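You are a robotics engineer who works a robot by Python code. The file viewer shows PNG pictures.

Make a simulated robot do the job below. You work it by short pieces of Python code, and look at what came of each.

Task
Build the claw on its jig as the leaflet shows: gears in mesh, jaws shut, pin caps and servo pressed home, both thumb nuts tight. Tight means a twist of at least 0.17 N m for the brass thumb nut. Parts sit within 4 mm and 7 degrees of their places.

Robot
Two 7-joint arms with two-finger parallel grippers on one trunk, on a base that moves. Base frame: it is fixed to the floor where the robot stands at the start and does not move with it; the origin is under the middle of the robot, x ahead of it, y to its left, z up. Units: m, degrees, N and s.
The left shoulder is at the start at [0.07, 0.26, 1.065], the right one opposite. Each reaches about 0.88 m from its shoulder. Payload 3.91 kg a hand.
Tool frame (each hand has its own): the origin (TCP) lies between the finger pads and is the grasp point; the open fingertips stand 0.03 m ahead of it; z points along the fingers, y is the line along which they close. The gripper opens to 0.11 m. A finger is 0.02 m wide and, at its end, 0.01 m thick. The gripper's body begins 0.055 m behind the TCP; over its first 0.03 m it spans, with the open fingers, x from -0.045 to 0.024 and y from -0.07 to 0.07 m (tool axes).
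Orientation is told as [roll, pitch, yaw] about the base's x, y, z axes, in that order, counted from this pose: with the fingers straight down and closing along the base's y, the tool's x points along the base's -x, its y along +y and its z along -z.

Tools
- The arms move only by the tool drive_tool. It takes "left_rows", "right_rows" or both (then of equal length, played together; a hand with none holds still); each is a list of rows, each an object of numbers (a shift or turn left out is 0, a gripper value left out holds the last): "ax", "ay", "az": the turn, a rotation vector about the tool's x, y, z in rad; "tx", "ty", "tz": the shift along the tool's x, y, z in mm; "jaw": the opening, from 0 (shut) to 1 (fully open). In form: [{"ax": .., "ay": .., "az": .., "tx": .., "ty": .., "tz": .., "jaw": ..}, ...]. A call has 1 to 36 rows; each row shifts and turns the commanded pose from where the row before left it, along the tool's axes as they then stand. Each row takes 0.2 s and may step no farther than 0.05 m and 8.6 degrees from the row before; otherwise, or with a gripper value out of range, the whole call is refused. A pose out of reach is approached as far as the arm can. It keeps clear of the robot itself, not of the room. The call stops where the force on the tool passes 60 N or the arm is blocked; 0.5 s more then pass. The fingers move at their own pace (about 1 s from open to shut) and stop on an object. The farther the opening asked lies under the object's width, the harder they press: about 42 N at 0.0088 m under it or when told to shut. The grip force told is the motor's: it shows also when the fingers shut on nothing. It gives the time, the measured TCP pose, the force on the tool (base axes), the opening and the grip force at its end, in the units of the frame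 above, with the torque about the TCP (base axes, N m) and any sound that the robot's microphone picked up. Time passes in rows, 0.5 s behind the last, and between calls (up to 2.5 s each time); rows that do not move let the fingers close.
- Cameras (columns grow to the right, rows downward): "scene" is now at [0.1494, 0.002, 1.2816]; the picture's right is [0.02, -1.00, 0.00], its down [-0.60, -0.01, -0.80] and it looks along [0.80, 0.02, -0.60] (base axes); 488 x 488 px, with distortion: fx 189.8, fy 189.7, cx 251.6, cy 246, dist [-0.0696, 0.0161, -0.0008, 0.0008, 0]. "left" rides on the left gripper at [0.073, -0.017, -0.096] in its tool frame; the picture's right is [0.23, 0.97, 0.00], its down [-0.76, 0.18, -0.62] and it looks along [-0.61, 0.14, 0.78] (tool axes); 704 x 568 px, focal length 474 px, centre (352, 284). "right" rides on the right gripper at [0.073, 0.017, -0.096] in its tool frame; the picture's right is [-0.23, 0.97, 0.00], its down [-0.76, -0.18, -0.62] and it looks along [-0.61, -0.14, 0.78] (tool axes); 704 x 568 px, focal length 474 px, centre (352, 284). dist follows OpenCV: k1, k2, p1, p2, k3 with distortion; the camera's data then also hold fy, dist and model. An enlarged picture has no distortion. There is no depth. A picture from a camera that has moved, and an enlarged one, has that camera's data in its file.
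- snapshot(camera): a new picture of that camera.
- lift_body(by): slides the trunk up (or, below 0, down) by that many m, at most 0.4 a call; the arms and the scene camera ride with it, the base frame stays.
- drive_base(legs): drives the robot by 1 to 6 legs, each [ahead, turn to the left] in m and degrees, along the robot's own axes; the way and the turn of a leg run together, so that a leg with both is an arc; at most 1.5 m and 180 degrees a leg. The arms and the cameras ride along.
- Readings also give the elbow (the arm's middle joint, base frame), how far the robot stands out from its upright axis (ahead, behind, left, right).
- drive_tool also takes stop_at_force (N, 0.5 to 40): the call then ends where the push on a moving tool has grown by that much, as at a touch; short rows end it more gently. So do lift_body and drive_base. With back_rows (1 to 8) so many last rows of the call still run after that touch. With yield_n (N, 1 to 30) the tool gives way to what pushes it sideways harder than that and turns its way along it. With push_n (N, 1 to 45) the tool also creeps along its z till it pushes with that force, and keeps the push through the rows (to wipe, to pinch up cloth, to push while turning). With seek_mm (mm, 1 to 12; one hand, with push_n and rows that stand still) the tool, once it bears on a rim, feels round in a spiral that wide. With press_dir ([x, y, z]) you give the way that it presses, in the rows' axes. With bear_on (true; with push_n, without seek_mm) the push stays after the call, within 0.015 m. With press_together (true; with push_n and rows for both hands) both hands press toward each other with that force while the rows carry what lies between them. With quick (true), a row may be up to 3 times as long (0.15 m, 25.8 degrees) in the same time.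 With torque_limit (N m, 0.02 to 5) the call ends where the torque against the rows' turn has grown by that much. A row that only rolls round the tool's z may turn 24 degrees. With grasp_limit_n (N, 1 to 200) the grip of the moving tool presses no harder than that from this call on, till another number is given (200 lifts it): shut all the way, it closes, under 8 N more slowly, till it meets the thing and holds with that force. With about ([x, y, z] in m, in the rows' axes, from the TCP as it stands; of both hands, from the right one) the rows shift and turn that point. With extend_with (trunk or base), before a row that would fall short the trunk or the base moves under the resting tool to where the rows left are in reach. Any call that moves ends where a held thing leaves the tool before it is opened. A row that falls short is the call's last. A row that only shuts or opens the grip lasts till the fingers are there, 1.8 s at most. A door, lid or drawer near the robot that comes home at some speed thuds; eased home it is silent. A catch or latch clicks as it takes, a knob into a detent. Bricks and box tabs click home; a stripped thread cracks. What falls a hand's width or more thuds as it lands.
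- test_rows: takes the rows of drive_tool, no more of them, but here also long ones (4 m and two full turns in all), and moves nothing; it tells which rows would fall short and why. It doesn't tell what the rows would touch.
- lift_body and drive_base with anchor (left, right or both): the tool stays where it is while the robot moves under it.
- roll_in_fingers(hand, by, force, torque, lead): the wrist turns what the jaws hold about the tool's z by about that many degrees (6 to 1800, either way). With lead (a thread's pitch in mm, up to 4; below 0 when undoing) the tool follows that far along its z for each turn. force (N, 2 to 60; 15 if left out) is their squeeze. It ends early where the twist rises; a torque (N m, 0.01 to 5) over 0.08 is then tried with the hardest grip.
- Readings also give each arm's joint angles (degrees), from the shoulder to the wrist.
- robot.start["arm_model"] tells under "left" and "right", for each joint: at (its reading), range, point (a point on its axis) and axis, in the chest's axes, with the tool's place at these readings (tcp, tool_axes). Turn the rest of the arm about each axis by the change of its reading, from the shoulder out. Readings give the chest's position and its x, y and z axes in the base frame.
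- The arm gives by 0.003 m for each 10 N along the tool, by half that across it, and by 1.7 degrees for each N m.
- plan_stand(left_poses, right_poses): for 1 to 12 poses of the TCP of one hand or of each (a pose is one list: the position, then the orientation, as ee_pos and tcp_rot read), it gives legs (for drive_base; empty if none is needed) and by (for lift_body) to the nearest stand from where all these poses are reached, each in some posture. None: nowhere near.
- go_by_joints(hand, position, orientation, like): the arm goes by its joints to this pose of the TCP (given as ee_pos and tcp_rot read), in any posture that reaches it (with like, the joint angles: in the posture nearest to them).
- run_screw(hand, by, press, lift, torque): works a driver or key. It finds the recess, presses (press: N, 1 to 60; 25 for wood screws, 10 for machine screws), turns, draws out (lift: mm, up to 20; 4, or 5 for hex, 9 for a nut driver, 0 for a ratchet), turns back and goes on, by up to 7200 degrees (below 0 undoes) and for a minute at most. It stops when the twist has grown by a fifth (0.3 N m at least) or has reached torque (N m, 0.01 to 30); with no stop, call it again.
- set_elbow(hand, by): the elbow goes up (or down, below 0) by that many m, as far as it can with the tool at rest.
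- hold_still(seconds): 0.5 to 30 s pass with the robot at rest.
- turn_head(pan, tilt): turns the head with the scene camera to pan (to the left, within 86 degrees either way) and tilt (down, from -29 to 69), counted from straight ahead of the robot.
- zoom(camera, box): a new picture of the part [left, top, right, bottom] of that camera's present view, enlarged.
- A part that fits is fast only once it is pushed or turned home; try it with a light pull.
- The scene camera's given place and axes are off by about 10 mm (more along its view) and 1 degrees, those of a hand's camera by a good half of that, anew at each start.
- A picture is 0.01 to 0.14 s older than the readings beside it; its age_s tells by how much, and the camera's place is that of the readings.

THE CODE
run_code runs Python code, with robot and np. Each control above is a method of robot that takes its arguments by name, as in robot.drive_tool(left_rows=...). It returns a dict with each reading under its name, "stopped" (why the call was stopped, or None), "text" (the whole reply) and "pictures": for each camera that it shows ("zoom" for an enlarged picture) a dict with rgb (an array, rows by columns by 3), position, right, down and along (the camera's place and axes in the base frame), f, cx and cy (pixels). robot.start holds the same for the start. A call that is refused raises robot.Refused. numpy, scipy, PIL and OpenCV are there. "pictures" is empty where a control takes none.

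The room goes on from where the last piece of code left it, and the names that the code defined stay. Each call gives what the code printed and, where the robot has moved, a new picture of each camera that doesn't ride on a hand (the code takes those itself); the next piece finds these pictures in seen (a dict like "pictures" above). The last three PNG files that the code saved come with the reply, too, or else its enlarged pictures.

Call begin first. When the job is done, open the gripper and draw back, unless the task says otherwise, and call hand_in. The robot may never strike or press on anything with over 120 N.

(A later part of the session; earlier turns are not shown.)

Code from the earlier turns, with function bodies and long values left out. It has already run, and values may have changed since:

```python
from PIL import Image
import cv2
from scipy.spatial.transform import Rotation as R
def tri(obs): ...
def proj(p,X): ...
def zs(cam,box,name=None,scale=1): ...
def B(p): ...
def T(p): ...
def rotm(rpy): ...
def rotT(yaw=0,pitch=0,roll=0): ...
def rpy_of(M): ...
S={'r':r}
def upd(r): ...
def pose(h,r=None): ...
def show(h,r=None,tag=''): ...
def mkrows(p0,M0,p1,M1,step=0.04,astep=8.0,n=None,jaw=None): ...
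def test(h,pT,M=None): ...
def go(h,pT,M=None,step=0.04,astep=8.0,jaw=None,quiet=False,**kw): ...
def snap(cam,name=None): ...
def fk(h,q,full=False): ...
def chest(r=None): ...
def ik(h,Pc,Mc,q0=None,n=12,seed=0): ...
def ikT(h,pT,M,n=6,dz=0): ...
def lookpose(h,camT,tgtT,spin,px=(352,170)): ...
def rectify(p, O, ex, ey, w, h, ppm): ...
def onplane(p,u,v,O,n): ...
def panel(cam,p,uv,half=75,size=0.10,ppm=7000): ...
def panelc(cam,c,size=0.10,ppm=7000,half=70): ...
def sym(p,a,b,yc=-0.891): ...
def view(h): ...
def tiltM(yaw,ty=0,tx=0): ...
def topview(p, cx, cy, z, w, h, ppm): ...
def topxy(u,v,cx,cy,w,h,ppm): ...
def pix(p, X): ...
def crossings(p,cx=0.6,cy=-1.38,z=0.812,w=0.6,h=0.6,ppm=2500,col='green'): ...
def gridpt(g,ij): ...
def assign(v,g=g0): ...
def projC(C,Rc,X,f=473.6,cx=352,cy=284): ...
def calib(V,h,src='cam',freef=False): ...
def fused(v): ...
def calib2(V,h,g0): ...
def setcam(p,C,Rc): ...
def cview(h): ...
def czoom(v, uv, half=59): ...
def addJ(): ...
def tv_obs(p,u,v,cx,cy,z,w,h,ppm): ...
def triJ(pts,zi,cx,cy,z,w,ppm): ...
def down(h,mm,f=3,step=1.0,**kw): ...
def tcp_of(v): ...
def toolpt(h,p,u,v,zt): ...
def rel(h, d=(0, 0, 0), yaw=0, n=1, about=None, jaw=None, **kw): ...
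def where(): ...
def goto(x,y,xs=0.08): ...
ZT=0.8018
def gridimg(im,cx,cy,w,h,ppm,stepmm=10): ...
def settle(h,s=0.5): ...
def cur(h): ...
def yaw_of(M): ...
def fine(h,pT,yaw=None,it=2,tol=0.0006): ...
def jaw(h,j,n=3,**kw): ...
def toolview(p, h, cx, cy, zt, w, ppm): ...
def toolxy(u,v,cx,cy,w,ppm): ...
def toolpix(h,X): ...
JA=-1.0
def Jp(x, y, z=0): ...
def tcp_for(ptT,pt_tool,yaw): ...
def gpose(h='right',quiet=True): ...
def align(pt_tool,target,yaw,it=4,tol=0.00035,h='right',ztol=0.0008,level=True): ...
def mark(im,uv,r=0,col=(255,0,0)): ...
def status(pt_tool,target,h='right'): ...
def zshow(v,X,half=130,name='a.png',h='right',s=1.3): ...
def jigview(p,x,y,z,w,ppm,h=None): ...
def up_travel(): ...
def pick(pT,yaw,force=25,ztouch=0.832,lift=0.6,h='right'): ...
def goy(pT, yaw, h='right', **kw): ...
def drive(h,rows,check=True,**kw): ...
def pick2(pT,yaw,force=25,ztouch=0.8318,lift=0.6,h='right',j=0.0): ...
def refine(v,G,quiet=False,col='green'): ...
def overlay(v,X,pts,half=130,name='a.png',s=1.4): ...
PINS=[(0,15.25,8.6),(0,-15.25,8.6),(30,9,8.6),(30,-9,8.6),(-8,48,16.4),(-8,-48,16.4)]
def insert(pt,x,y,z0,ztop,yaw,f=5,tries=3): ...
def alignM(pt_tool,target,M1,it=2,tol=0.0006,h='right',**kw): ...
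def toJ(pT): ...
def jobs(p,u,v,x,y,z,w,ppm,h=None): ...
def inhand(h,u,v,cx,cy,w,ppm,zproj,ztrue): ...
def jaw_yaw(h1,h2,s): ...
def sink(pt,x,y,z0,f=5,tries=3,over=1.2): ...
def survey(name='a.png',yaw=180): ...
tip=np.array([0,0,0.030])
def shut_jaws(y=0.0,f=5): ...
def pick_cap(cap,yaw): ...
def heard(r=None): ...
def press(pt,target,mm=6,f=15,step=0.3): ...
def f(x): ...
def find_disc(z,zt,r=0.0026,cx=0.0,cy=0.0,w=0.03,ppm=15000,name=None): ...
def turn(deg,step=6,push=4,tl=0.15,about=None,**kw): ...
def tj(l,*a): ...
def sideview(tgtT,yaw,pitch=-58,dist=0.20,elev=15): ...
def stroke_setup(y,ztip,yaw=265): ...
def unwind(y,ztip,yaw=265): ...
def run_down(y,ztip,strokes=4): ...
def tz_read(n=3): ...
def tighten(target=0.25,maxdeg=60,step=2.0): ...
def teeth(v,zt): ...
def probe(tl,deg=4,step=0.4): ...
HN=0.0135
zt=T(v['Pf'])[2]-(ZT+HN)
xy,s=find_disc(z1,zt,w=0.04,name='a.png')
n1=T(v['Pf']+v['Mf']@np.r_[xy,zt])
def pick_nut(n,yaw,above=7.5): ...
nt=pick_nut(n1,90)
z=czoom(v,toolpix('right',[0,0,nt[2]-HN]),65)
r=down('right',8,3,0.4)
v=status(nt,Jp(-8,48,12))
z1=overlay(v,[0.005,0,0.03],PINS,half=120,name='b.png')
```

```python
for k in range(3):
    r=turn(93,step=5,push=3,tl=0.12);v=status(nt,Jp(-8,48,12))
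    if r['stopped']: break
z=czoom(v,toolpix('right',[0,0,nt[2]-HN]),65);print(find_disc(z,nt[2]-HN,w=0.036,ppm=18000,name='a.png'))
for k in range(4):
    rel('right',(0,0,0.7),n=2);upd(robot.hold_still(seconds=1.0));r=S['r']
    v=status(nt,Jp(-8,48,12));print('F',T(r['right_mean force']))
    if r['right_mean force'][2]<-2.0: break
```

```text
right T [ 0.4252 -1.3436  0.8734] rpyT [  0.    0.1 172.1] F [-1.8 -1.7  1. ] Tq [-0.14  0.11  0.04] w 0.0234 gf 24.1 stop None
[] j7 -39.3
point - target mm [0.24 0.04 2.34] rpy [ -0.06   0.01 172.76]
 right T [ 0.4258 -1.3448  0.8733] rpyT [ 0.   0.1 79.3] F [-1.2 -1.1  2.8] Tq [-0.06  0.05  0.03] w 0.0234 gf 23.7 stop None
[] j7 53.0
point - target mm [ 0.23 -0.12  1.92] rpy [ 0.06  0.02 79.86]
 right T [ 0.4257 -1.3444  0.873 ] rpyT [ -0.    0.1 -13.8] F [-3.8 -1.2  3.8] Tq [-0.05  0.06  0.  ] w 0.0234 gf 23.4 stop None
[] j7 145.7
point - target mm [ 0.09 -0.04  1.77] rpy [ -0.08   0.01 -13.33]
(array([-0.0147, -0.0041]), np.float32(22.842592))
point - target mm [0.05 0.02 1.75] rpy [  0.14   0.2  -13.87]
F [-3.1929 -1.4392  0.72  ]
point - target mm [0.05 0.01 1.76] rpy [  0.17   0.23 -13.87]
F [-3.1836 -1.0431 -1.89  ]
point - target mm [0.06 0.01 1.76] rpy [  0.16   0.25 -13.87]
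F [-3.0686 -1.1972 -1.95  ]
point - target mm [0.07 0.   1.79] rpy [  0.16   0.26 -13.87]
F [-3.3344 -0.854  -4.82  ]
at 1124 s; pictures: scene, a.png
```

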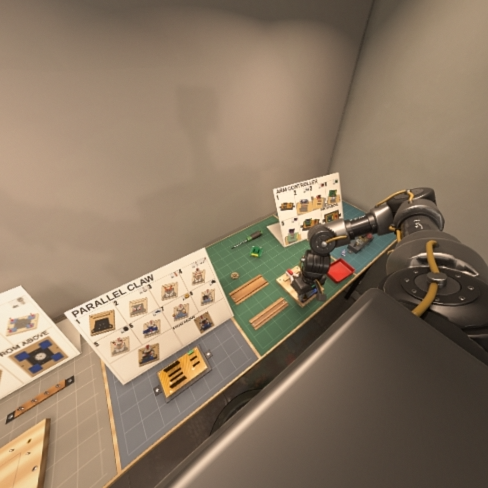

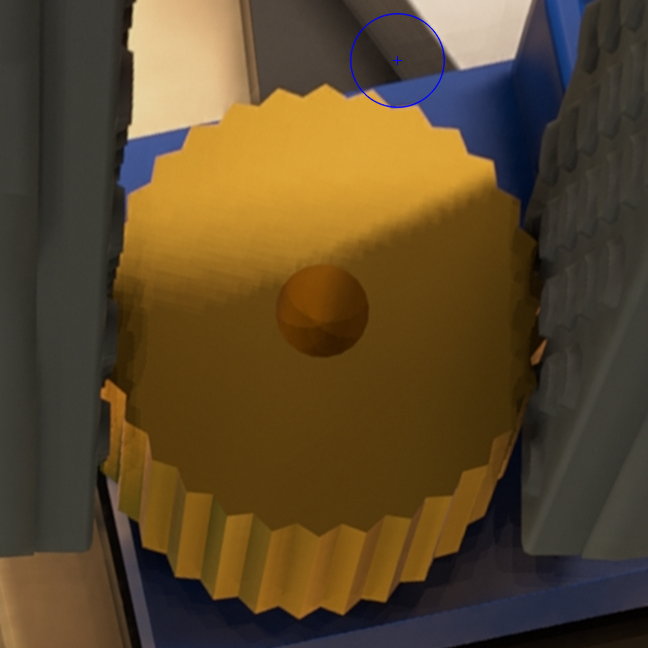

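```python
rel('right',(0,0,-1.3),n=2)
def unwind(y,ztip,yaw=265):
    jaw('right',0.29,n=1)
    rel('right',(0,0,1.0))
    cy=yaw_of(pose('right')[1]);j7=S['r']['right_joint angles'][6];cy=cy+360*np.round(((120-j7)-cy)/360)
    deg=yaw-cy;n=int(np.ceil(abs(deg)/20))
    drive('right',[dict(az=float(-np.radians(deg/n)))]*n+[{}])
    align(tip,Jp(-8,y,ztip),yaw,it=4,tol=0.0004,ztol=0.0005)
    jaw('right',0.0,n=1,grasp_limit_n=30)
def run_down(y,ztip,strokes=4,half=138):
    for s in range(strokes):
        unwind(y,ztip)
        p,M,v=gpose();z0=p[2]
        for k in range(2):
            r=turn(half,step=5,push=2.0,tl=0.12)
            if r['stopped']: break
        p,M,v=gpose();print('stroke',s,'sank',round((z0-p[2])*1000,2),'tip z',toJ(p)[2]-30)
        if r['stopped']: return True,v
    return False,v
ok,v=run_down(48,21.9,6)
z1=overlay(v,[0.005,0,0.03],PINS,half=120)
```

```text
right T [ 0.426  -1.3431  0.8727] rpyT [ -0.1  -0.2 -13.9] F [ 0.  -1.4  0.2] Tq [-0.02  0.01 -0.02] w 0.0314 gf 0.0 stop None
aligned it 4 err mm [ 0.2  -0.07 -0.09] rpy [ -0.07  -0.16 -94.86] grid n 67
 right T [ 0.4257 -1.3435  0.8735] rpyT [ -0.1  -0.1 -94.7] F [ 0.1 -0.2  1.5] Tq [0.01 0.04 0.  ] w 0.0235 gf 26.9 stop None
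 right T [ 0.4256 -1.3436  0.8732] rpyT [  0.    0.3 127. ] F [ 1.9 -2.6  3.7] Tq [-0.03 -0.04  0.02] w 0.0235 gf 28.2 stop None
[] j7 4.2
 right T [ 0.4259 -1.3438  0.8733] rpyT [ -0.2  -0.2 -11. ] F [ 3.  -1.5  3.2] Tq [ 0.01 -0.08  0.04] w 0.0239 gf 27.6 stop None
[] j7 141.6
stroke 0 sank 0.77 tip z 21.10647064631457
 right T [ 0.4258 -1.3438  0.8731] rpyT [ -0.2  -0.2 -11.1] F [-0.1  0.2  0.5] Tq [ 0.01 -0.02 -0.02] w 0.0316 gf 0.1 stop None
aligned it 4 err mm [0.48 0.14 0.05] rpy [ -0.13  -0.18 -95.06] grid n 68
 right T [ 0.425  -1.3434  0.873 ] rpyT [ -0.2  -0.3 -94.9] F [-0.4 -0.2 -0.1] Tq [ 0.03 -0.01  0.01] w 0.0237 gf 25.0 stop None
 right T [ 0.4258 -1.3446  0.8731] rpyT [  0.   -0.2 126.8] F [ 2.  -2.8  3.7] Tq [-0.07  0.01  0.  ] w 0.0237 gf 24.9 stop None
[] j7 2.7
 right T [ 0.4261 -1.3433  0.8728] rpyT [  0.1   0.3 -11.4] F [ 0.  -0.7  0.4] Tq [-0.01  0.01  0.02] w 0.0236 gf 24.2 stop None
[] j7 140.6
stroke 1 sank 0.58 tip z 21.0688528515294
 right T [ 0.4262 -1.3434  0.8727] rpyT [  0.1   0.3 -11.4] F [-0.8 -0.7 -0.4] Tq [ 0.02 -0.01  0.02] w 0.0317 gf 0.0 stop None
aligned it 1 err mm [ 0.16 -0.11  0.4 ] rpy [ -0.15  -0.15 -94.97] grid n 67
 right T [ 0.4252 -1.3433  0.8735] rpyT [ -0.2  -0.1 -95.1] F [0.1 0.5 0.3] Tq [-0.    0.01 -0.04] w 0.024 gf 25.0 stop None
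 right T [ 0.4262 -1.3436  0.8736] rpyT [  0.   -0.3 127.1] F [ 0.1  0.  -0.3] Tq [-0.01  0.04  0.03] w 0.0241 gf 25.0 stop None
[] j7 1.5
 right T [ 0.4261 -1.3435  0.8733] rpyT [  0.3   0.3 -11. ] F [-0.7 -0.   3.3] Tq [0.01 0.04 0.  ] w 0.0242 gf 24.9 stop None
[] j7 139.0
stroke 2 sank 0.62 tip z 20.840715644077214
 right T [ 0.4268 -1.3428  0.8714] rpyT [  0.2   0.3 -11. ] F [ 0.4 -0.3  0.4] Tq [-0.06 -0.04  0.  ] w 0.032 gf 0.4 stop None
aligned it 1 err mm [-0.1  -0.11 -0.46] rpy [ -0.2   -0.03 -95.09] grid n 67
 right T [ 0.4266 -1.3439  0.8739] rpyT [ -0.2  -0.1 -95.1] F [0.3 0.3 0.1] Tq [ 0.01 -0.04 -0.03] w 0.0239 gf 24.4 stop None
 right T [ 0.4264 -1.3429  0.8735] rpyT [ -0.1  -0.6 127.1] F [-1.6  3.2  3.3] Tq [0.06 0.   0.04] w 0.0239 gf 24.4 stop None
[] j7 0.4
 right T [ 0.427  -1.3438  0.8723] rpyT [  0.   -0.1 -11.3] F [ 3.1 -0.1  3.3] Tq [ 0.04 -0.09  0.05] w 0.0239 gf 24.2 stop None
[] j7 138.5
stroke 3 sank 0.63 tip z 21.417471762736476
 right T [ 0.4269 -1.344   0.8721] rpyT [  0.   -0.1 -11.5] F [ 0.6 -0.2 -1.1] Tq [ 0.   -0.01  0.02] w 0.032 gf 0.0 stop None
aligned it 4 err mm [0.28 0.   0.21] rpy [ -0.12   0.01 -95.09] grid n 67
 right T [ 0.4275 -1.3448  0.8724] rpyT [ -0.1   0.1 -95. ] F [-0.6  0.4  0.1] Tq [ 0.01 -0.06 -0.01] w 0.0234 gf 24.9 stop None
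 right T [ 0.427  -1.3446  0.8723] rpyT [  -0.2    0.  -161.6] F [-0.9  0.1  0.1] Tq [-0.04 -0.02 -0.11] w 0.0234 gf 25.2 stop stopped in row 15 (right hand): the torque grew by the amount asked; the commanded pose is now the measured one
[] j7 -70.5
stroke 4 sank 0.06 tip z 21.444325046922316
at 1218 s; pictures: scene, a.png
```

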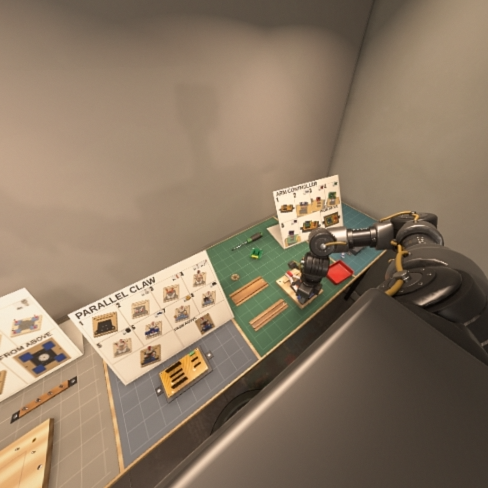

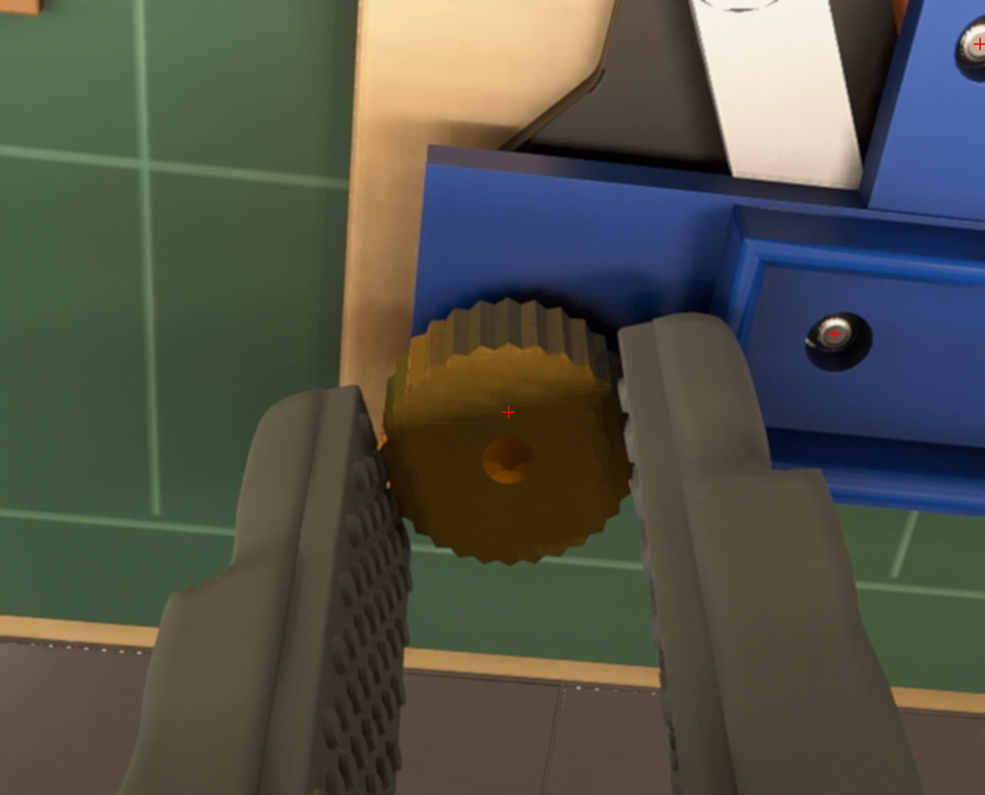

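```python
jaw('right',0.29,n=1);rel('right',(0,0,3.0))
goy(Jp(-8,48,56),115)
align(tip,Jp(-8,48,19.5),115,it=4,tol=0.0004);jaw('right',0.0,n=2,grasp_limit_n=40);print('rest',tz_read(2))
v0=cview('right');i0=teeth(v0,0.024)
for k in range(6):
    r=upd(robot.drive_tool(right_rows=[dict(az=float(np.radians(0.4)))]*15,torque_limit=0.36))
    print(k,'yaw',round(yaw_of(pose('right')[1]),1),'Tz',r['right_torque'][2],r['stopped'],heard(r))
    if r['right_torque'][2]>=0.27 or r['stopped']: break
p,M,v=gpose();i1=teeth(v,0.024);Image.fromarray(np.hstack([i0,i1])).save('a.png')
```

```text
right T [ 0.4271 -1.3446  0.8722] rpyT [  -0.2    0.  -161.6] F [ 0.7  0.7 -0.1] Tq [ 0.01 -0.01 -0.02] w 0.0316 gf 0.2 stop None
 right T [ 0.4245 -1.3449  0.8767] rpyT [  0.1   0.1 115. ] F [-0.4  0.4 -0.3] Tq [-0.01  0.01  0.01] w 0.0316 gf 0.0 stop None
aligned it 3 err mm [-0.05 -0.34  0.71] rpy [  0.1    0.08 114.99] grid n 132
 right T [ 0.4253 -1.3441  0.8703] rpyT [  0.    0.1 115. ] F [3.  1.2 0.2] Tq [-0.01 -0.01 -0.03] w 0.0232 gf 42.1 stop None
rest -0.01
0 yaw 109.2 Tz 0.15 None []
1 yaw 103.5 Tz 0.13 None []
2 yaw 97.3 Tz 0.17 None []
3 yaw 91.6 Tz 0.05 None []
4 yaw 85.6 Tz 0.16 None []
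5 yaw 79.2 Tz 0.21 None []
at 1245 s; pictures: scene, a.png
```

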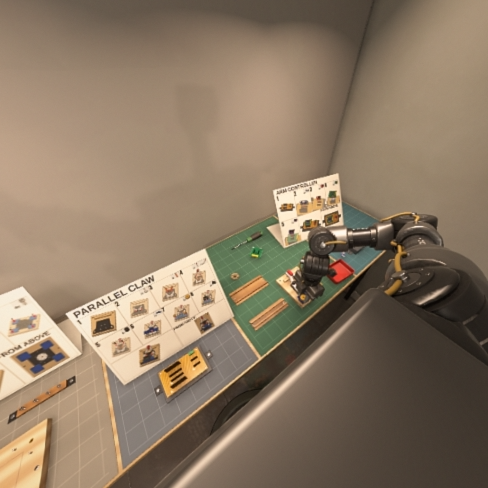

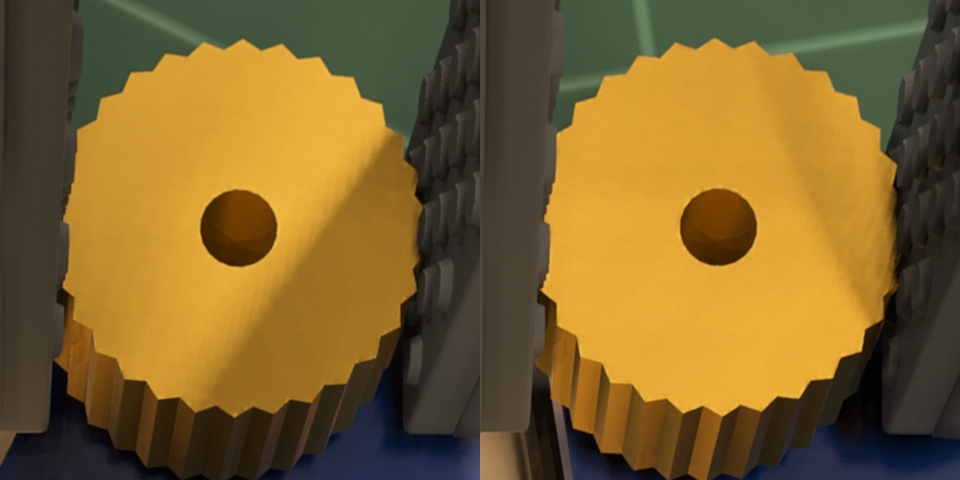

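```python
jaw('right',0.29,n=1)
align(tip,Jp(-8,48,19.5),115,it=4,tol=0.0004);jaw('right',0.0,n=2,grasp_limit_n=40);print('rest',tz_read(2))
r=upd(robot.drive_tool(right_rows=[dict(az=float(np.radians(0.6)))]*36,torque_limit=0.27))
print('yaw',round(yaw_of(pose('right')[1]),1),'Tz',r['right_torque'][2],r['stopped'],heard(r))
r=probe(0.24)
if r['stopped']: r=probe(0.33)
```

```text
right T [ 0.4253 -1.3442  0.8702] rpyT [ 0.2  0.2 78.9] F [-0.5 -0.2  0.4] Tq [0.01 0.01 0.  ] w 0.032 gf 0.1 stop None
aligned it 1 err mm [-0.19 -0.06 -0.43] rpy [ -0.09  -0.12 115.12] grid n 136
 right T [ 0.4261 -1.3441  0.8719] rpyT [ -0.1  -0.1 115. ] F [ 2.5  0.9 -0.1] Tq [ 0.01 -0.06 -0.02] w 0.0235 gf 42.2 stop None
rest -0.03
yaw 93.6 Tz 0.15 None []
 right T [ 0.4254 -1.3448  0.8707] rpyT [-0.1 -0.1 93.5] F [ 0.4  0.3 -0.5] Tq [0.01 0.   0.02] w 0.0301 gf 0.1 stop None
 right T [ 0.4253 -1.3442  0.8723] rpyT [-0.3 -0.2 93.6] F [ 2.1 -0.6  0.8] Tq [ 0.01 -0.08 -0.02] w 0.0235 gf 42.1 stop None
>>> limit 0.24 start -0.02 turned 3.7 end Tz 0.14 None []
at 1268 s; pictures: scene
```

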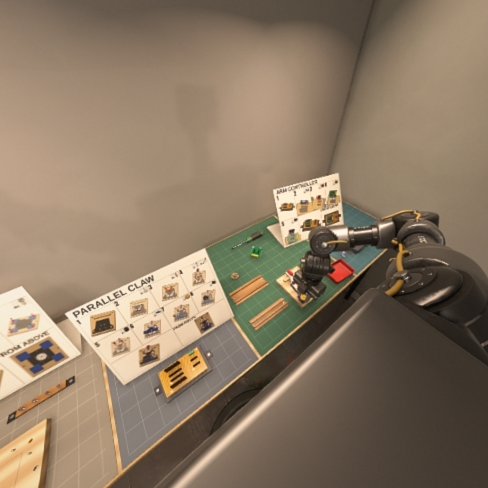

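```python
tot=0
for s in range(4):
    jaw('right',0.29,n=1)
    align(tip,Jp(-8,48,19.0),115,it=4,tol=0.0003);jaw('right',0.0,n=2,grasp_limit_n=40);t0=tz_read(2)
    r=upd(robot.drive_tool(right_rows=[dict(az=float(np.radians(0.8)))]*36,torque_limit=0.27))
    tot+=115-yaw_of(pose('right')[1]);print('>>> rest',t0,'total',round(tot,1),'Tz',r['right_torque'][2],r['stopped'],heard(r))
    if r['stopped'] or heard(r): break
r=probe(0.22)
if r['stopped']: r=probe(0.33)
```

```text
right T [ 0.4248 -1.344   0.8705] rpyT [-0.5  0.1 89.2] F [-0.1 -0.5  0.2] Tq [ 0.01 -0.03  0.  ] w 0.0322 gf 0.0 stop None
aligned it 4 err mm [-0.58  0.62  0.56] rpy [  0.3    0.38 115.14] grid n 132
 right T [ 0.4274 -1.3444  0.8706] rpyT [  0.1   0.4 115.2] F [1.  0.4 0.2] Tq [ 0.02 -0.02  0.06] w 0.0235 gf 41.7 stop None
>>> rest 0.03 total 28.2 Tz 0.12 None []
 right T [ 0.4255 -1.3437  0.8706] rpyT [-0.1  0.  86.2] F [-0.1 -0.1  0.5] Tq [ 0.01 -0.01 -0.01] w 0.0323 gf 0.0 stop None
aligned it 4 err mm [-0.3  -0.15  0.52] rpy [  0.23   0.13 115.22] grid n 133
 right T [ 0.4258 -1.3433  0.8698] rpyT [ -0.1   0.  115. ] F [-0.4  1.5  0. ] Tq [ 0.02 -0.07 -0.01] w 0.0233 gf 41.8 stop None
>>> rest 0.034999999999999996 total 56.3 Tz 0.27 None []
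 right T [ 0.4258 -1.3433  0.8696] rpyT [-0.4  0.1 86.8] F [ 1.  -0.1  0.6] Tq [0.01 0.01 0.01] w 0.0323 gf 0.0 stop None
aligned it 2 err mm [-0.1   0.04 -0.03] rpy [  0.17  -0.02 114.83] grid n 135
 right T [ 0.4271 -1.3437  0.8714] rpyT [  0.2   0.1 115.1] F [-0.6 -0.5  0.7] Tq [ 0.01 -0.04 -0.03] w 0.0235 gf 41.9 stop None
>>> rest -0.01 total 56.8 Tz -0.06 stopped in row 3 (right hand): the torque grew by the amount asked; the commanded pose is now the measured one []
 right T [ 0.4271 -1.3438  0.8712] rpyT [  0.1   0.  114.5] F [ 0.8  0.5 -0.2] Tq [ 0.04 -0.01  0.  ] w 0.0294 gf 0.1 stop None
 right T [ 0.4272 -1.3438  0.8712] rpyT [  0.1   0.  114.5] F [ 0.2 -0.2  0. ] Tq [ 0.03 -0.01  0.05] w 0.0234 gf 42.1 stop None
>>> limit 0.22 start 0.02 turned 0.7 end Tz -0.03 stopped in row 4 (right hand): the torque grew by the amount asked; the commanded pose is now the measured one []
 right T [ 0.4273 -1.3439  0.871 ] rpyT [  0.1   0.  114. ] F [-0.   0.1  0.2] Tq [-0.01 -0.    0.  ] w 0.0295 gf 0.0 stop None
 right T [ 0.4273 -1.344   0.871 ] rpyT [  0.1   0.  114. ] F [ 0.  -0.3  1.1] Tq [0.03 0.   0.01] w 0.0233 gf 42.2 stop None
>>> limit 0.33 start 0.015 turned 3.4 end Tz 0.18 None []
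at 1323 s; pictures: scene
```

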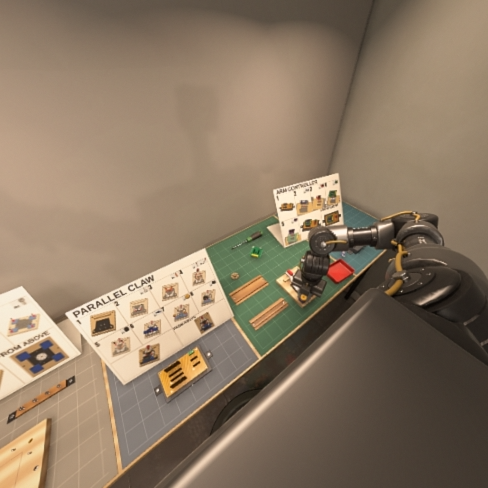

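```python
jaw('right',0.30,n=2);print(heard());rel('right',(0,0,45),n=4)
go('right',[0.55,-1.53,0.95],rotT(30),jaw=0.8)
go('right',[0.565,-1.56,0.93],rotT(0));settle('right')
p,M,vA=gpose(quiet=False);zA=czoom(vA,proj(vA,B([0.585,-1.56,0.825])),90)
go('right',[0.585,-1.56,0.93],rotT(90));settle('right')
p,M,vB=gpose(quiet=False);zB=czoom(vB,proj(vB,B([0.585,-1.56,0.825])),90)
go('right',[0.575,-1.55,0.93],rotT(180));settle('right')
p,M,vC=gpose(quiet=False);zC=czoom(vC,proj(vC,B([0.585,-1.56,0.825])),90)
for n,z_ in zip('abc',(zA,zB,zC)): Image.fromarray(topview(z_,0.585,-1.56,0.84,0.09,0.07,11000)).save(n+'.png')
```

```text
right T [ 0.4263 -1.3449  0.8707] rpyT [  0.2   0.1 110. ] F [-1.1 -0.4  0.7] Tq [-0.01 -0.01  0.01] w 0.0334 gf 0.0 stop None
[]
 right T [ 0.5507 -1.5281  0.9483] rpyT [ 0.2 -0.5 30. ] F [-0.4 -0.2 -0.9] Tq [-0.03 -0.04  0.03] w 0.088 gf 0.1 stop None
 right T [ 0.5656 -1.5602  0.9311] rpyT [-0.3  0.   0.1] F [-0.1  0.4 -1.9] Tq [-0.02  0.02 -0.03] w 0.088 gf 0.0 stop None
grid n 167 shift mm [-1.75 -0.03  0.05] rot [ 0.04  0.02 -0.02] res mm 0.014
 right T [ 0.5844 -1.5606  0.9298] rpyT [ 0.1 -0.1 89.9] F [-0.8 -0.   0.2] Tq [-0.01 -0.01  0.02] w 0.088 gf 0.1 stop None
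grid n 299 shift mm [-0.74 -0.49 -0.44] rot [ 0.1  -0.03  0.07] res mm 0.04
 right T [ 0.5751 -1.5501  0.9291] rpyT [  -0.1   -0.1 -179.7] F [-0.5  0.2  0.9] Tq [0.01 0.01 0.02] w 0.088 gf 0.2 stop None
grid n 241 shift mm [-1.12  0.41  0.16] rot [ 0.01 -0.05  0.02] res mm 0.055
at 1337 s; pictures: scene, a.png, b.png, c.png
```

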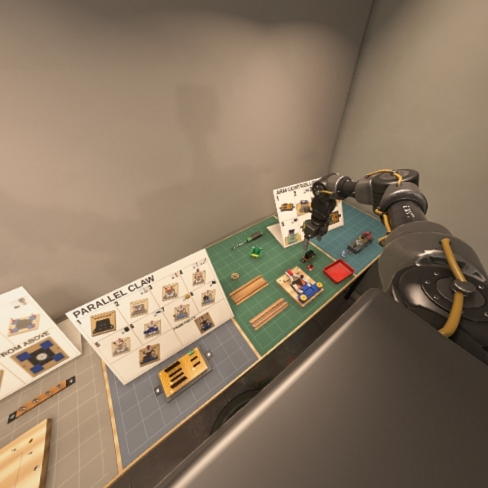

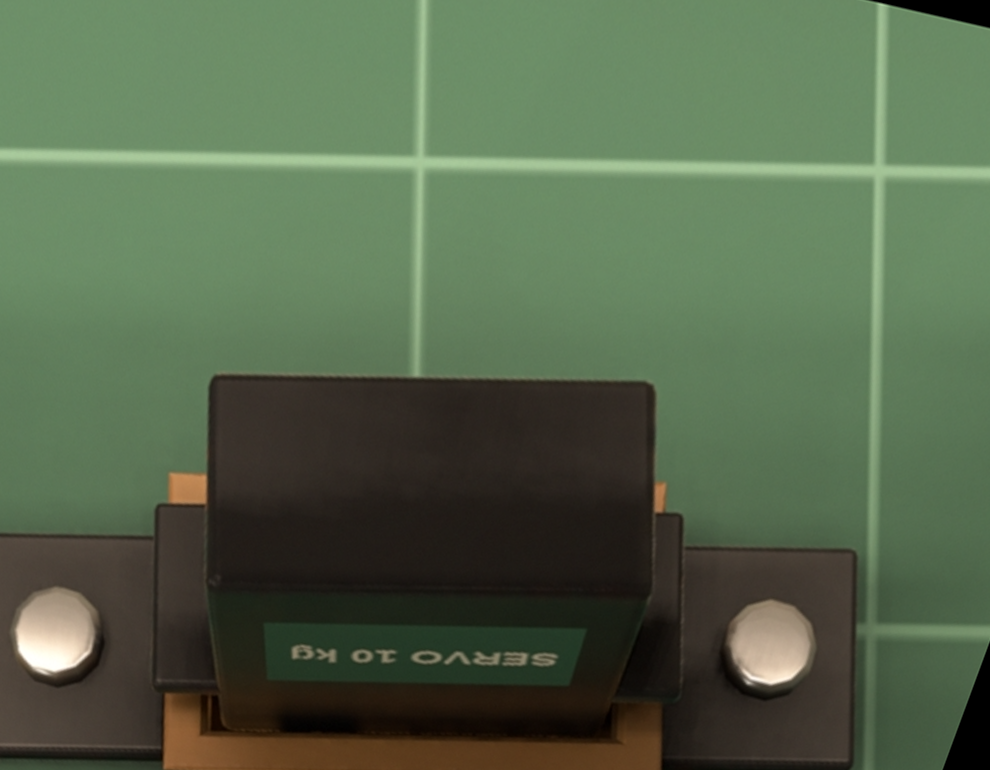

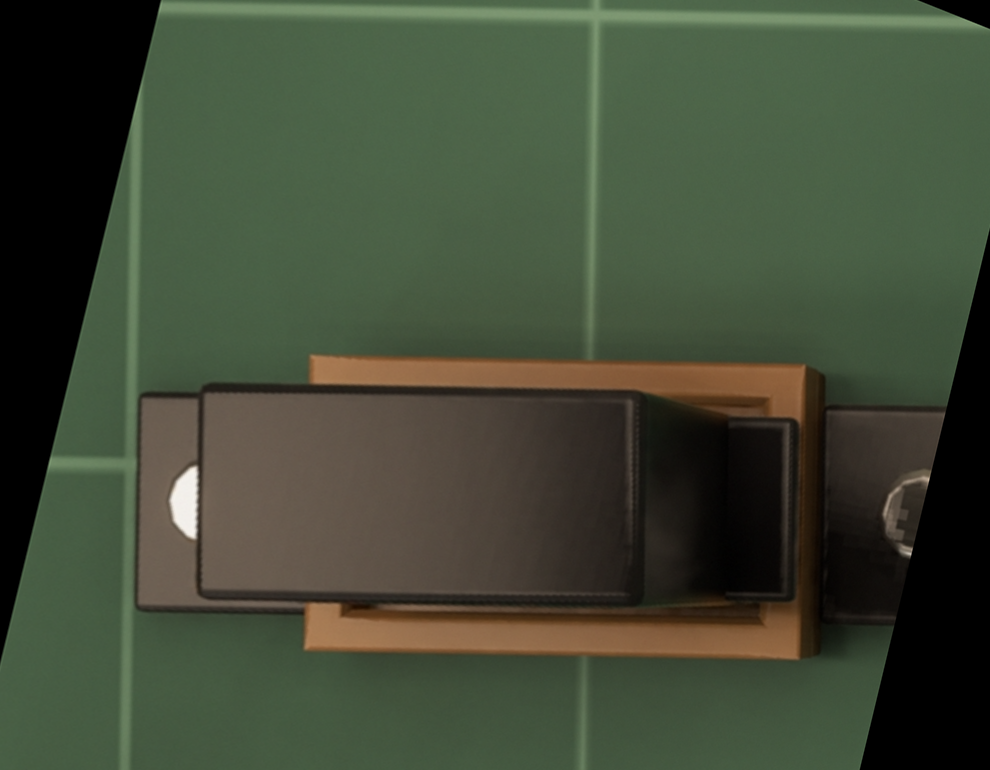

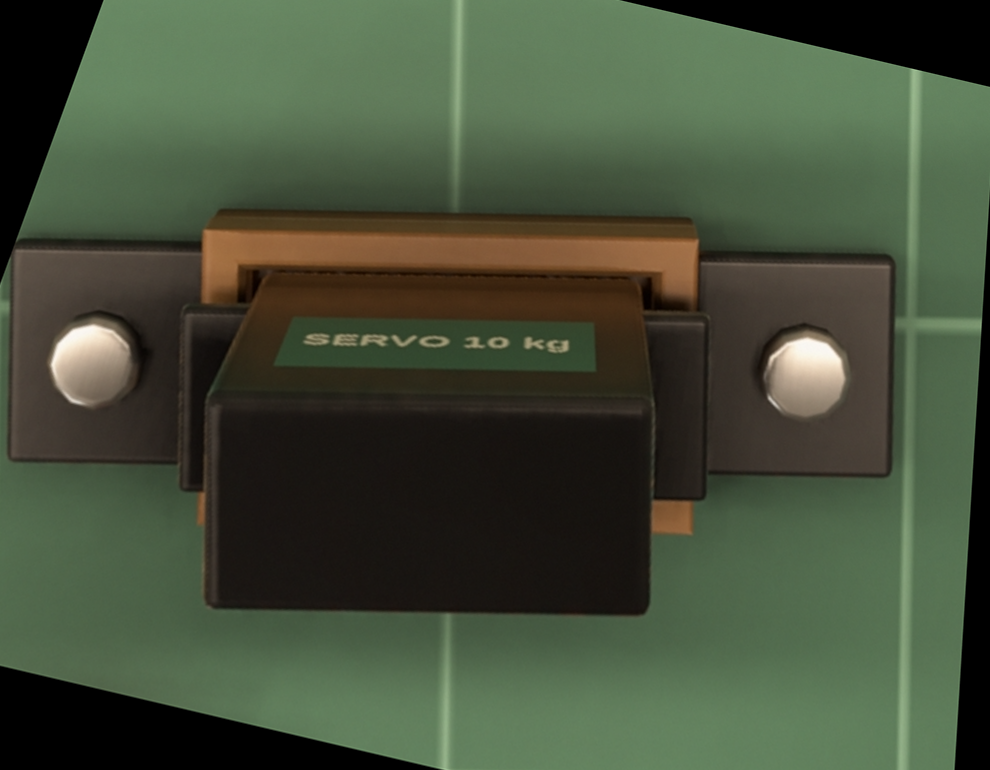

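```python
a=(0.585,-1.56,0.84,0.09,0.07,11000);cs=[]
for ua,ub,uc in [((211,376),(201,385),(208,395)),((656,382),(645,392),(655,400)),((652,597),(641,606),(650,615)),((208,590),(197,597),(205,607))]:
    X,e=tri([tv_obs(zA,*ua,*a),tv_obs(zB,*ub,*a),tv_obs(zC,*uc,*a)]);cs.append(T(X));print(T(X),np.round(np.array(e)*1000,2))
cs=np.array(cs);sc_=cs.mean(0);d=(cs[0]+cs[3]-cs[1]-cs[2]);syaw=np.degrees(np.arctan2(d[1],d[0]));print(sc_,syaw)
go('right',[sc_[0],sc_[1],0.91],rotT(syaw),jaw=0.34)
align(tip,[sc_[0],sc_[1],sc_[2]+0.006],syaw,it=2,tol=0.0005)
align(tip,[sc_[0],sc_[1],sc_[2]-0.017],syaw,it=3,tol=0.0004)
jaw('right',0.0,grasp_limit_n=40)
p,M,v0=gpose();st=M.T@(B(sc_)-B(p));print('servo top centre in tool',st*1000)
r=rel('right',(0,0,20),n=20,stop_at_force=12);show('right');print(heard())
v=cview('right');Image.fromarray(np.hstack([v0['rgb'],v['rgb']])).save('a.png')
```

```text
[ 0.5848 -1.5343  0.8419] [0.02 0.05 0.05]
[ 0.5843 -1.5744  0.8419] [0.04 0.1  0.12]
[ 0.5649 -1.574   0.8419] [0.01 0.04 0.05]
[ 0.5657 -1.534   0.8418] [0.07 0.08 0.02]
[ 0.5749 -1.5541  0.8419] 89.09219075205603
 right T [ 0.5747 -1.5545  0.9099] rpyT [ 0.2  0.1 89.1] F [0.1 0.  0. ] Tq [ 0.01  0.01 -0.01] w 0.0377 gf 0.0 stop None
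aligned it 2 err mm [-0.3   0.5  -0.99] rpy [-0.2   0.27 88.75] grid n 200
aligned it 1 err mm [-0.23 -0.13  0.22] rpy [-0.19  0.21 89.27] grid n 146
 right T [ 0.5763 -1.5542  0.854 ] rpyT [ 0.3  0.  89.3] F [-1.1  0.9 -0.4] Tq [ 0.01 -0.04 -0.02] w 0.0186 gf 41.8 stop None
servo top centre in tool [-0.1413  0.5866 12.3865]
 right T [ 0.5756 -1.5529  0.8752] rpyT [ 0.2 -0.  89.3] F [-0.1 -0.4 -0.6] Tq [0.01 0.01 0.03] w 0.0186 gf 42.2 stop None
[]
at 1348 s; pictures: scene, a.png
```

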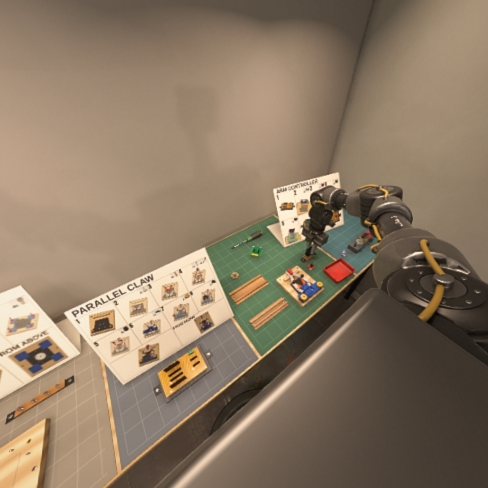

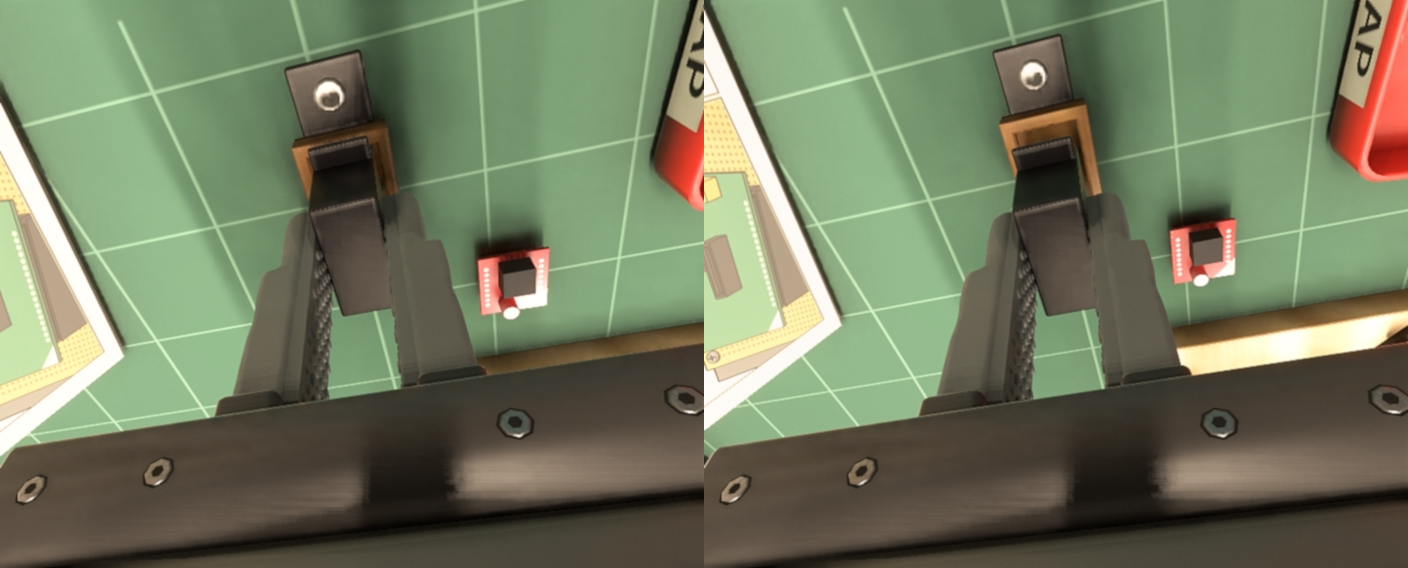

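```python
z1=czoom(v,toolpix('right',[0.003,0,0.02]),115);Image.fromarray(toolview(z1,'right',0.005,0,st[2],0.06,14000)).save('b.png')
go('right',[0.56,-1.50,1.0],rotT(90));go('right',[0.55,-1.28,1.20],rotT(90))
Mq=R.from_rotvec(B([1,0.3,0])/1.044*np.radians(75)).as_matrix()@rotT(90)
print(T(Mq[:,2]),test('right',[0.52,-1.12,1.27],Mq))
go('right',[0.52,-1.12,1.27],Mq)
upd(robot.turn_head(pan=-38,tilt=35));settle('right')
sv=snap('scene');P,M=pose('right');uv=proj(sv,P+M@np.array([0,0,0.035]));print(uv)
zz1=zs('scene',[int(uv[0]-35),int(uv[1]-35),int(uv[0]+35),int(uv[1]+35)]);im=np.ascontiguousarray(zz1['rgb']).copy()
im=(255*(im/255.)**0.6).astype(np.uint8);im=cv2.resize(im,None,fx=2,fy=2,interpolation=cv2.INTER_CUBIC)
for x,c in [(0.02,(255,0,0)),(-0.02,(0,0,255))]: mark(im,2*proj(zz1,P+M@np.array([x,0,0.048])),col=c)
Image.fromarray(im).save('a.png')
```

```text
right T [ 0.5602 -1.5012  0.9977] rpyT [-0.2 -0.3 89.7] F [-0.4 -0.  -0.5] Tq [ 0.04  0.03 -0.02] w 0.0186 gf 42.2 stop None
 right T [ 0.5486 -1.281   1.2016] rpyT [-0.1  0.3 90.2] F [ 0.4 -0.2 -0.6] Tq [ 0.    0.   -0.03] w 0.0186 gf 41.6 stop None
[-0.2776  0.9252 -0.2588] every row is in reach
 right T [ 0.5203 -1.1187  1.27  ] rpyT [ 47.5 -67.3  57. ] F [ 0.4 -0.3 -0.1] Tq [-0.03 -0.    0.01] w 0.0186 gf 41.9 stop None
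[216.9306 281.1573]
at 1356 s; pictures: scene, b.png, a.png
```

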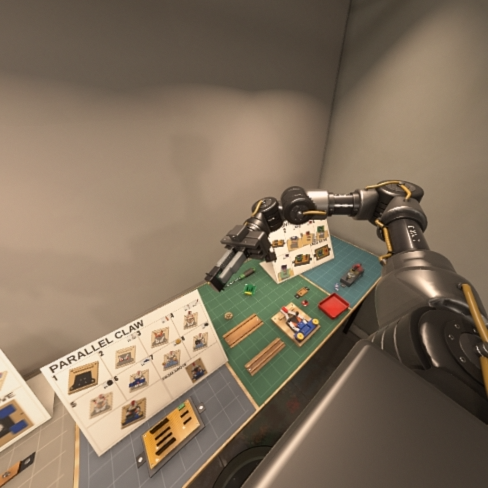

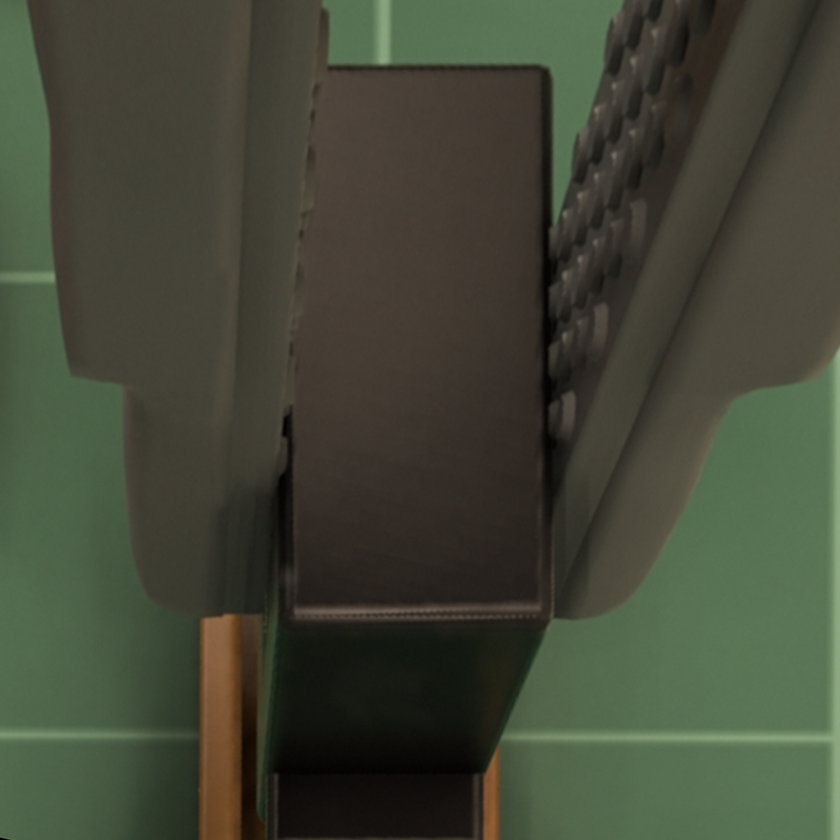

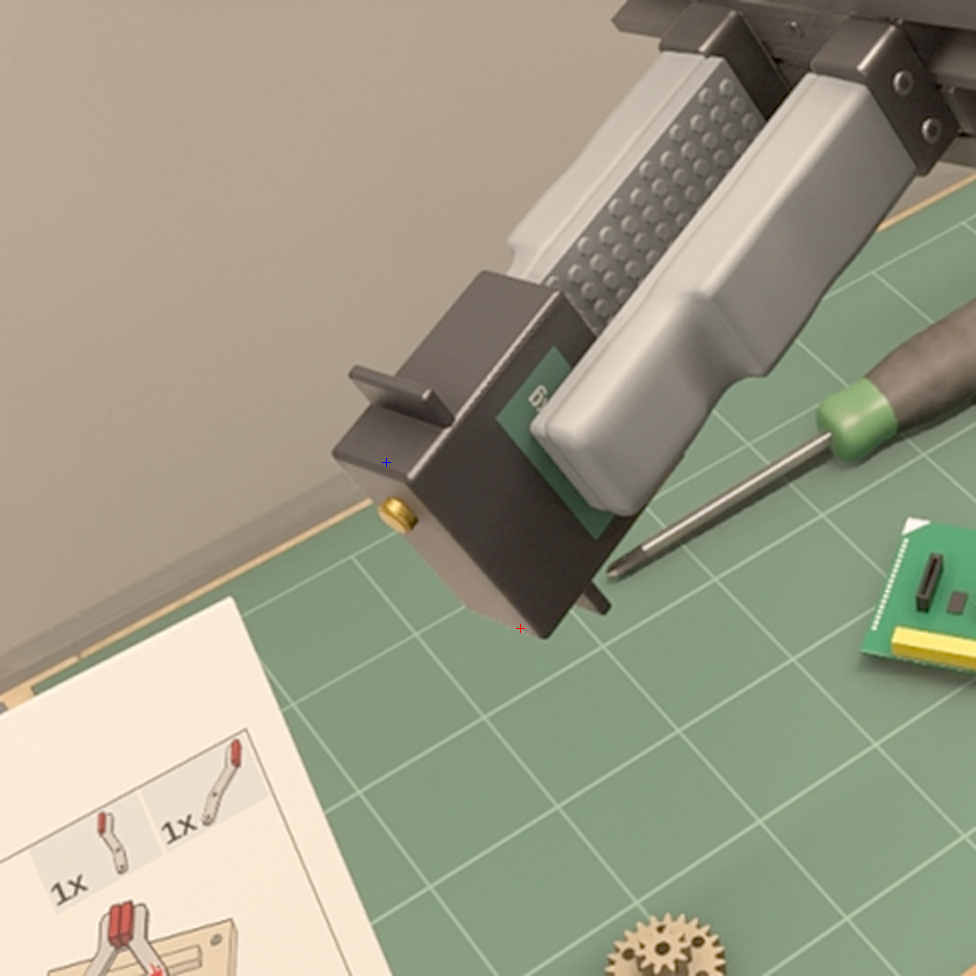

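```python
go('right',[0.52,-1.25,1.18],rotT(90));upd(robot.turn_head(pan=-35,tilt=45))
go('right',Jp(55,10,125),rotT(JA+90));settle('right')
p,M,vA=gpose(quiet=False);zA=czoom(vA,proj(vA,B(Jp(0,5,18))),75);zJ=czoom(vA,proj(vA,B(Jp(112,0,18))),75)
Image.fromarray(jigview(zA,0,5,20,64,16,44)).save('a.png');Image.fromarray(jigview(zJ,110,0,20,50,14,50)).save('b.png');print(toJ(T(vA['position'])))
```

```text
right T [ 0.5203 -1.2501  1.1784] rpyT [-0.3 -0.2 89.9] F [ 0.6 -0.1  0.2] Tq [-0.03 -0.   -0.01] w 0.0186 gf 41.8 stop None
 right T [ 0.4877 -1.3831  0.9461] rpyT [-0.1 -0.1 89. ] F [ 0.  -0.3 -1.4] Tq [ 0.01  0.01 -0.04] w 0.0186 gf 42.1 stop None
grid n 432 shift mm [ 0.41  0.43 -0.2 ] rot [-0.02  0.01 -0.01] res mm 0.041
[ 38.3936 -70.0079 226.7832]
at 1362 s; pictures: scene, a.png, b.png
```

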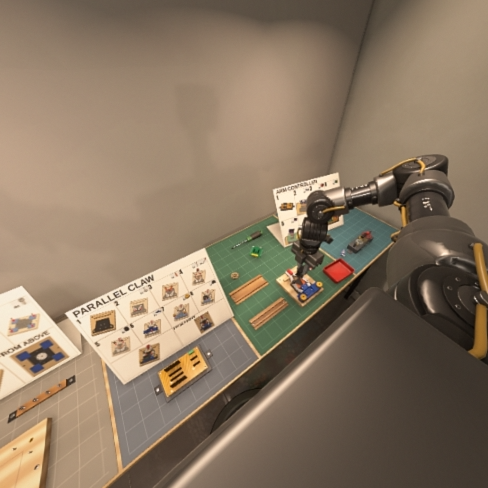

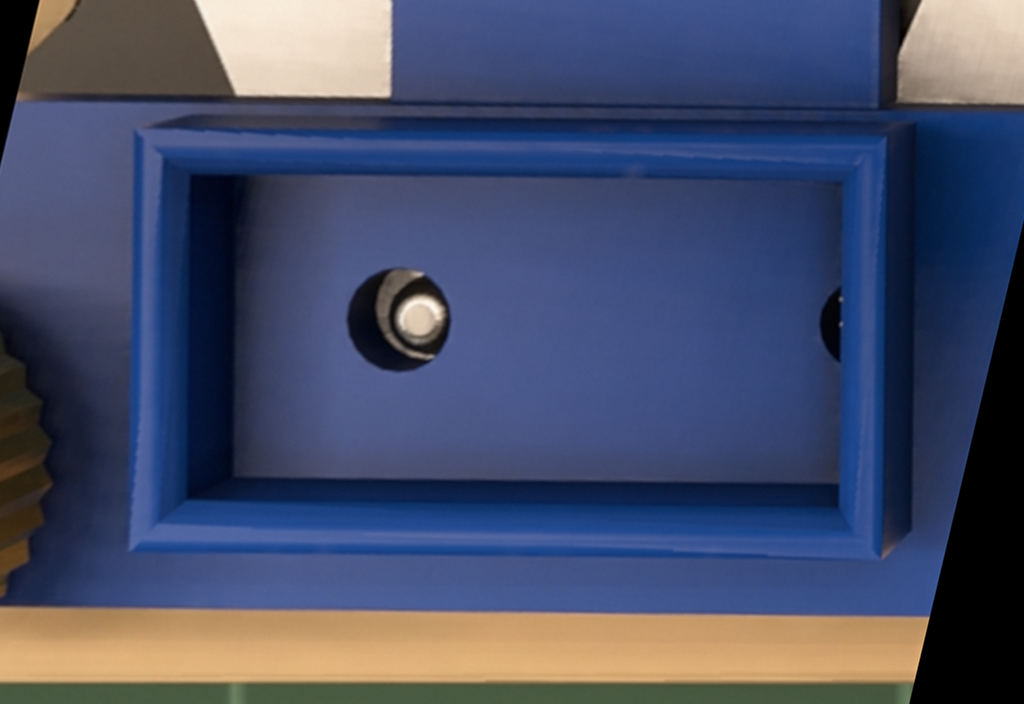

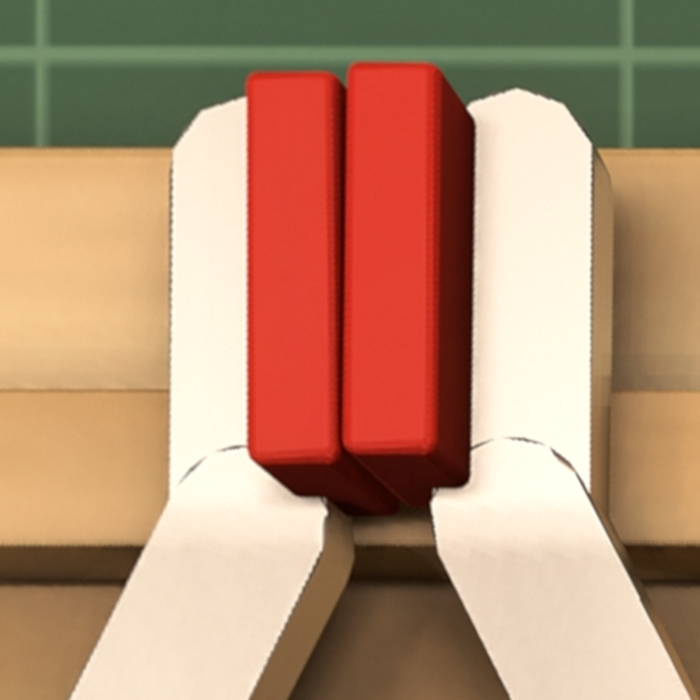

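```python
sb=np.array([-0.0003,0.0004,st[2]+0.036]);syw=JA+90-0.6;SX,SY=0.53,5.28
go('right',tcp_for(Jp(SX,SY,50),sb,syw),rotT(syw))
align(sb,Jp(SX,SY,32),syw,it=2,tol=0.0008)
v=align(sb,Jp(SX,SY,23),syw,it=6,tol=0.0003)
z1=czoom(v,toolpix('right',[0.003,0,0.02]),115);Image.fromarray(toolview(z1,'right',0.005,0,st[2],0.06,14000)).save('b.png')
r=down('right',13,5,0.4);print(heard())
v=status(sb,Jp(SX,SY,12));z1=overlay(v,[0.015,0,0.04],[],half=120)
```

```text
right T [ 0.4352 -1.3847  0.9207] rpyT [-0.1  0.1 88.5] F [-0.6 -1.  -0.3] Tq [-0.01  0.01  0.  ] w 0.0186 gf 41.9 stop None
aligned it 1 err mm [-0.14  0.08  0.44] rpy [-0.01  0.05 88.46] grid n 152
aligned it 2 err mm [-0.08  0.08 -0.04] rpy [ 0.01  0.03 88.47] grid n 129
 right T [ 0.434  -1.3867  0.8832] rpyT [ 0.   0.  88.5] F [-0.3 -0.7 -0.4] Tq [ 0.06  0.03 -0.01] w 0.0186 gf 41.8 stop stopped in row 33 (right hand): the force on the tool changed by as much as was asked; the commanded pose now lies on the row's line, as far along as the tool got
['heard: snap']
point - target mm [-0.24 -0.09  0.22] rpy [ 0.05 -0.07 88.47]
at 1373 s; pictures: scene, b.png, a.png
```

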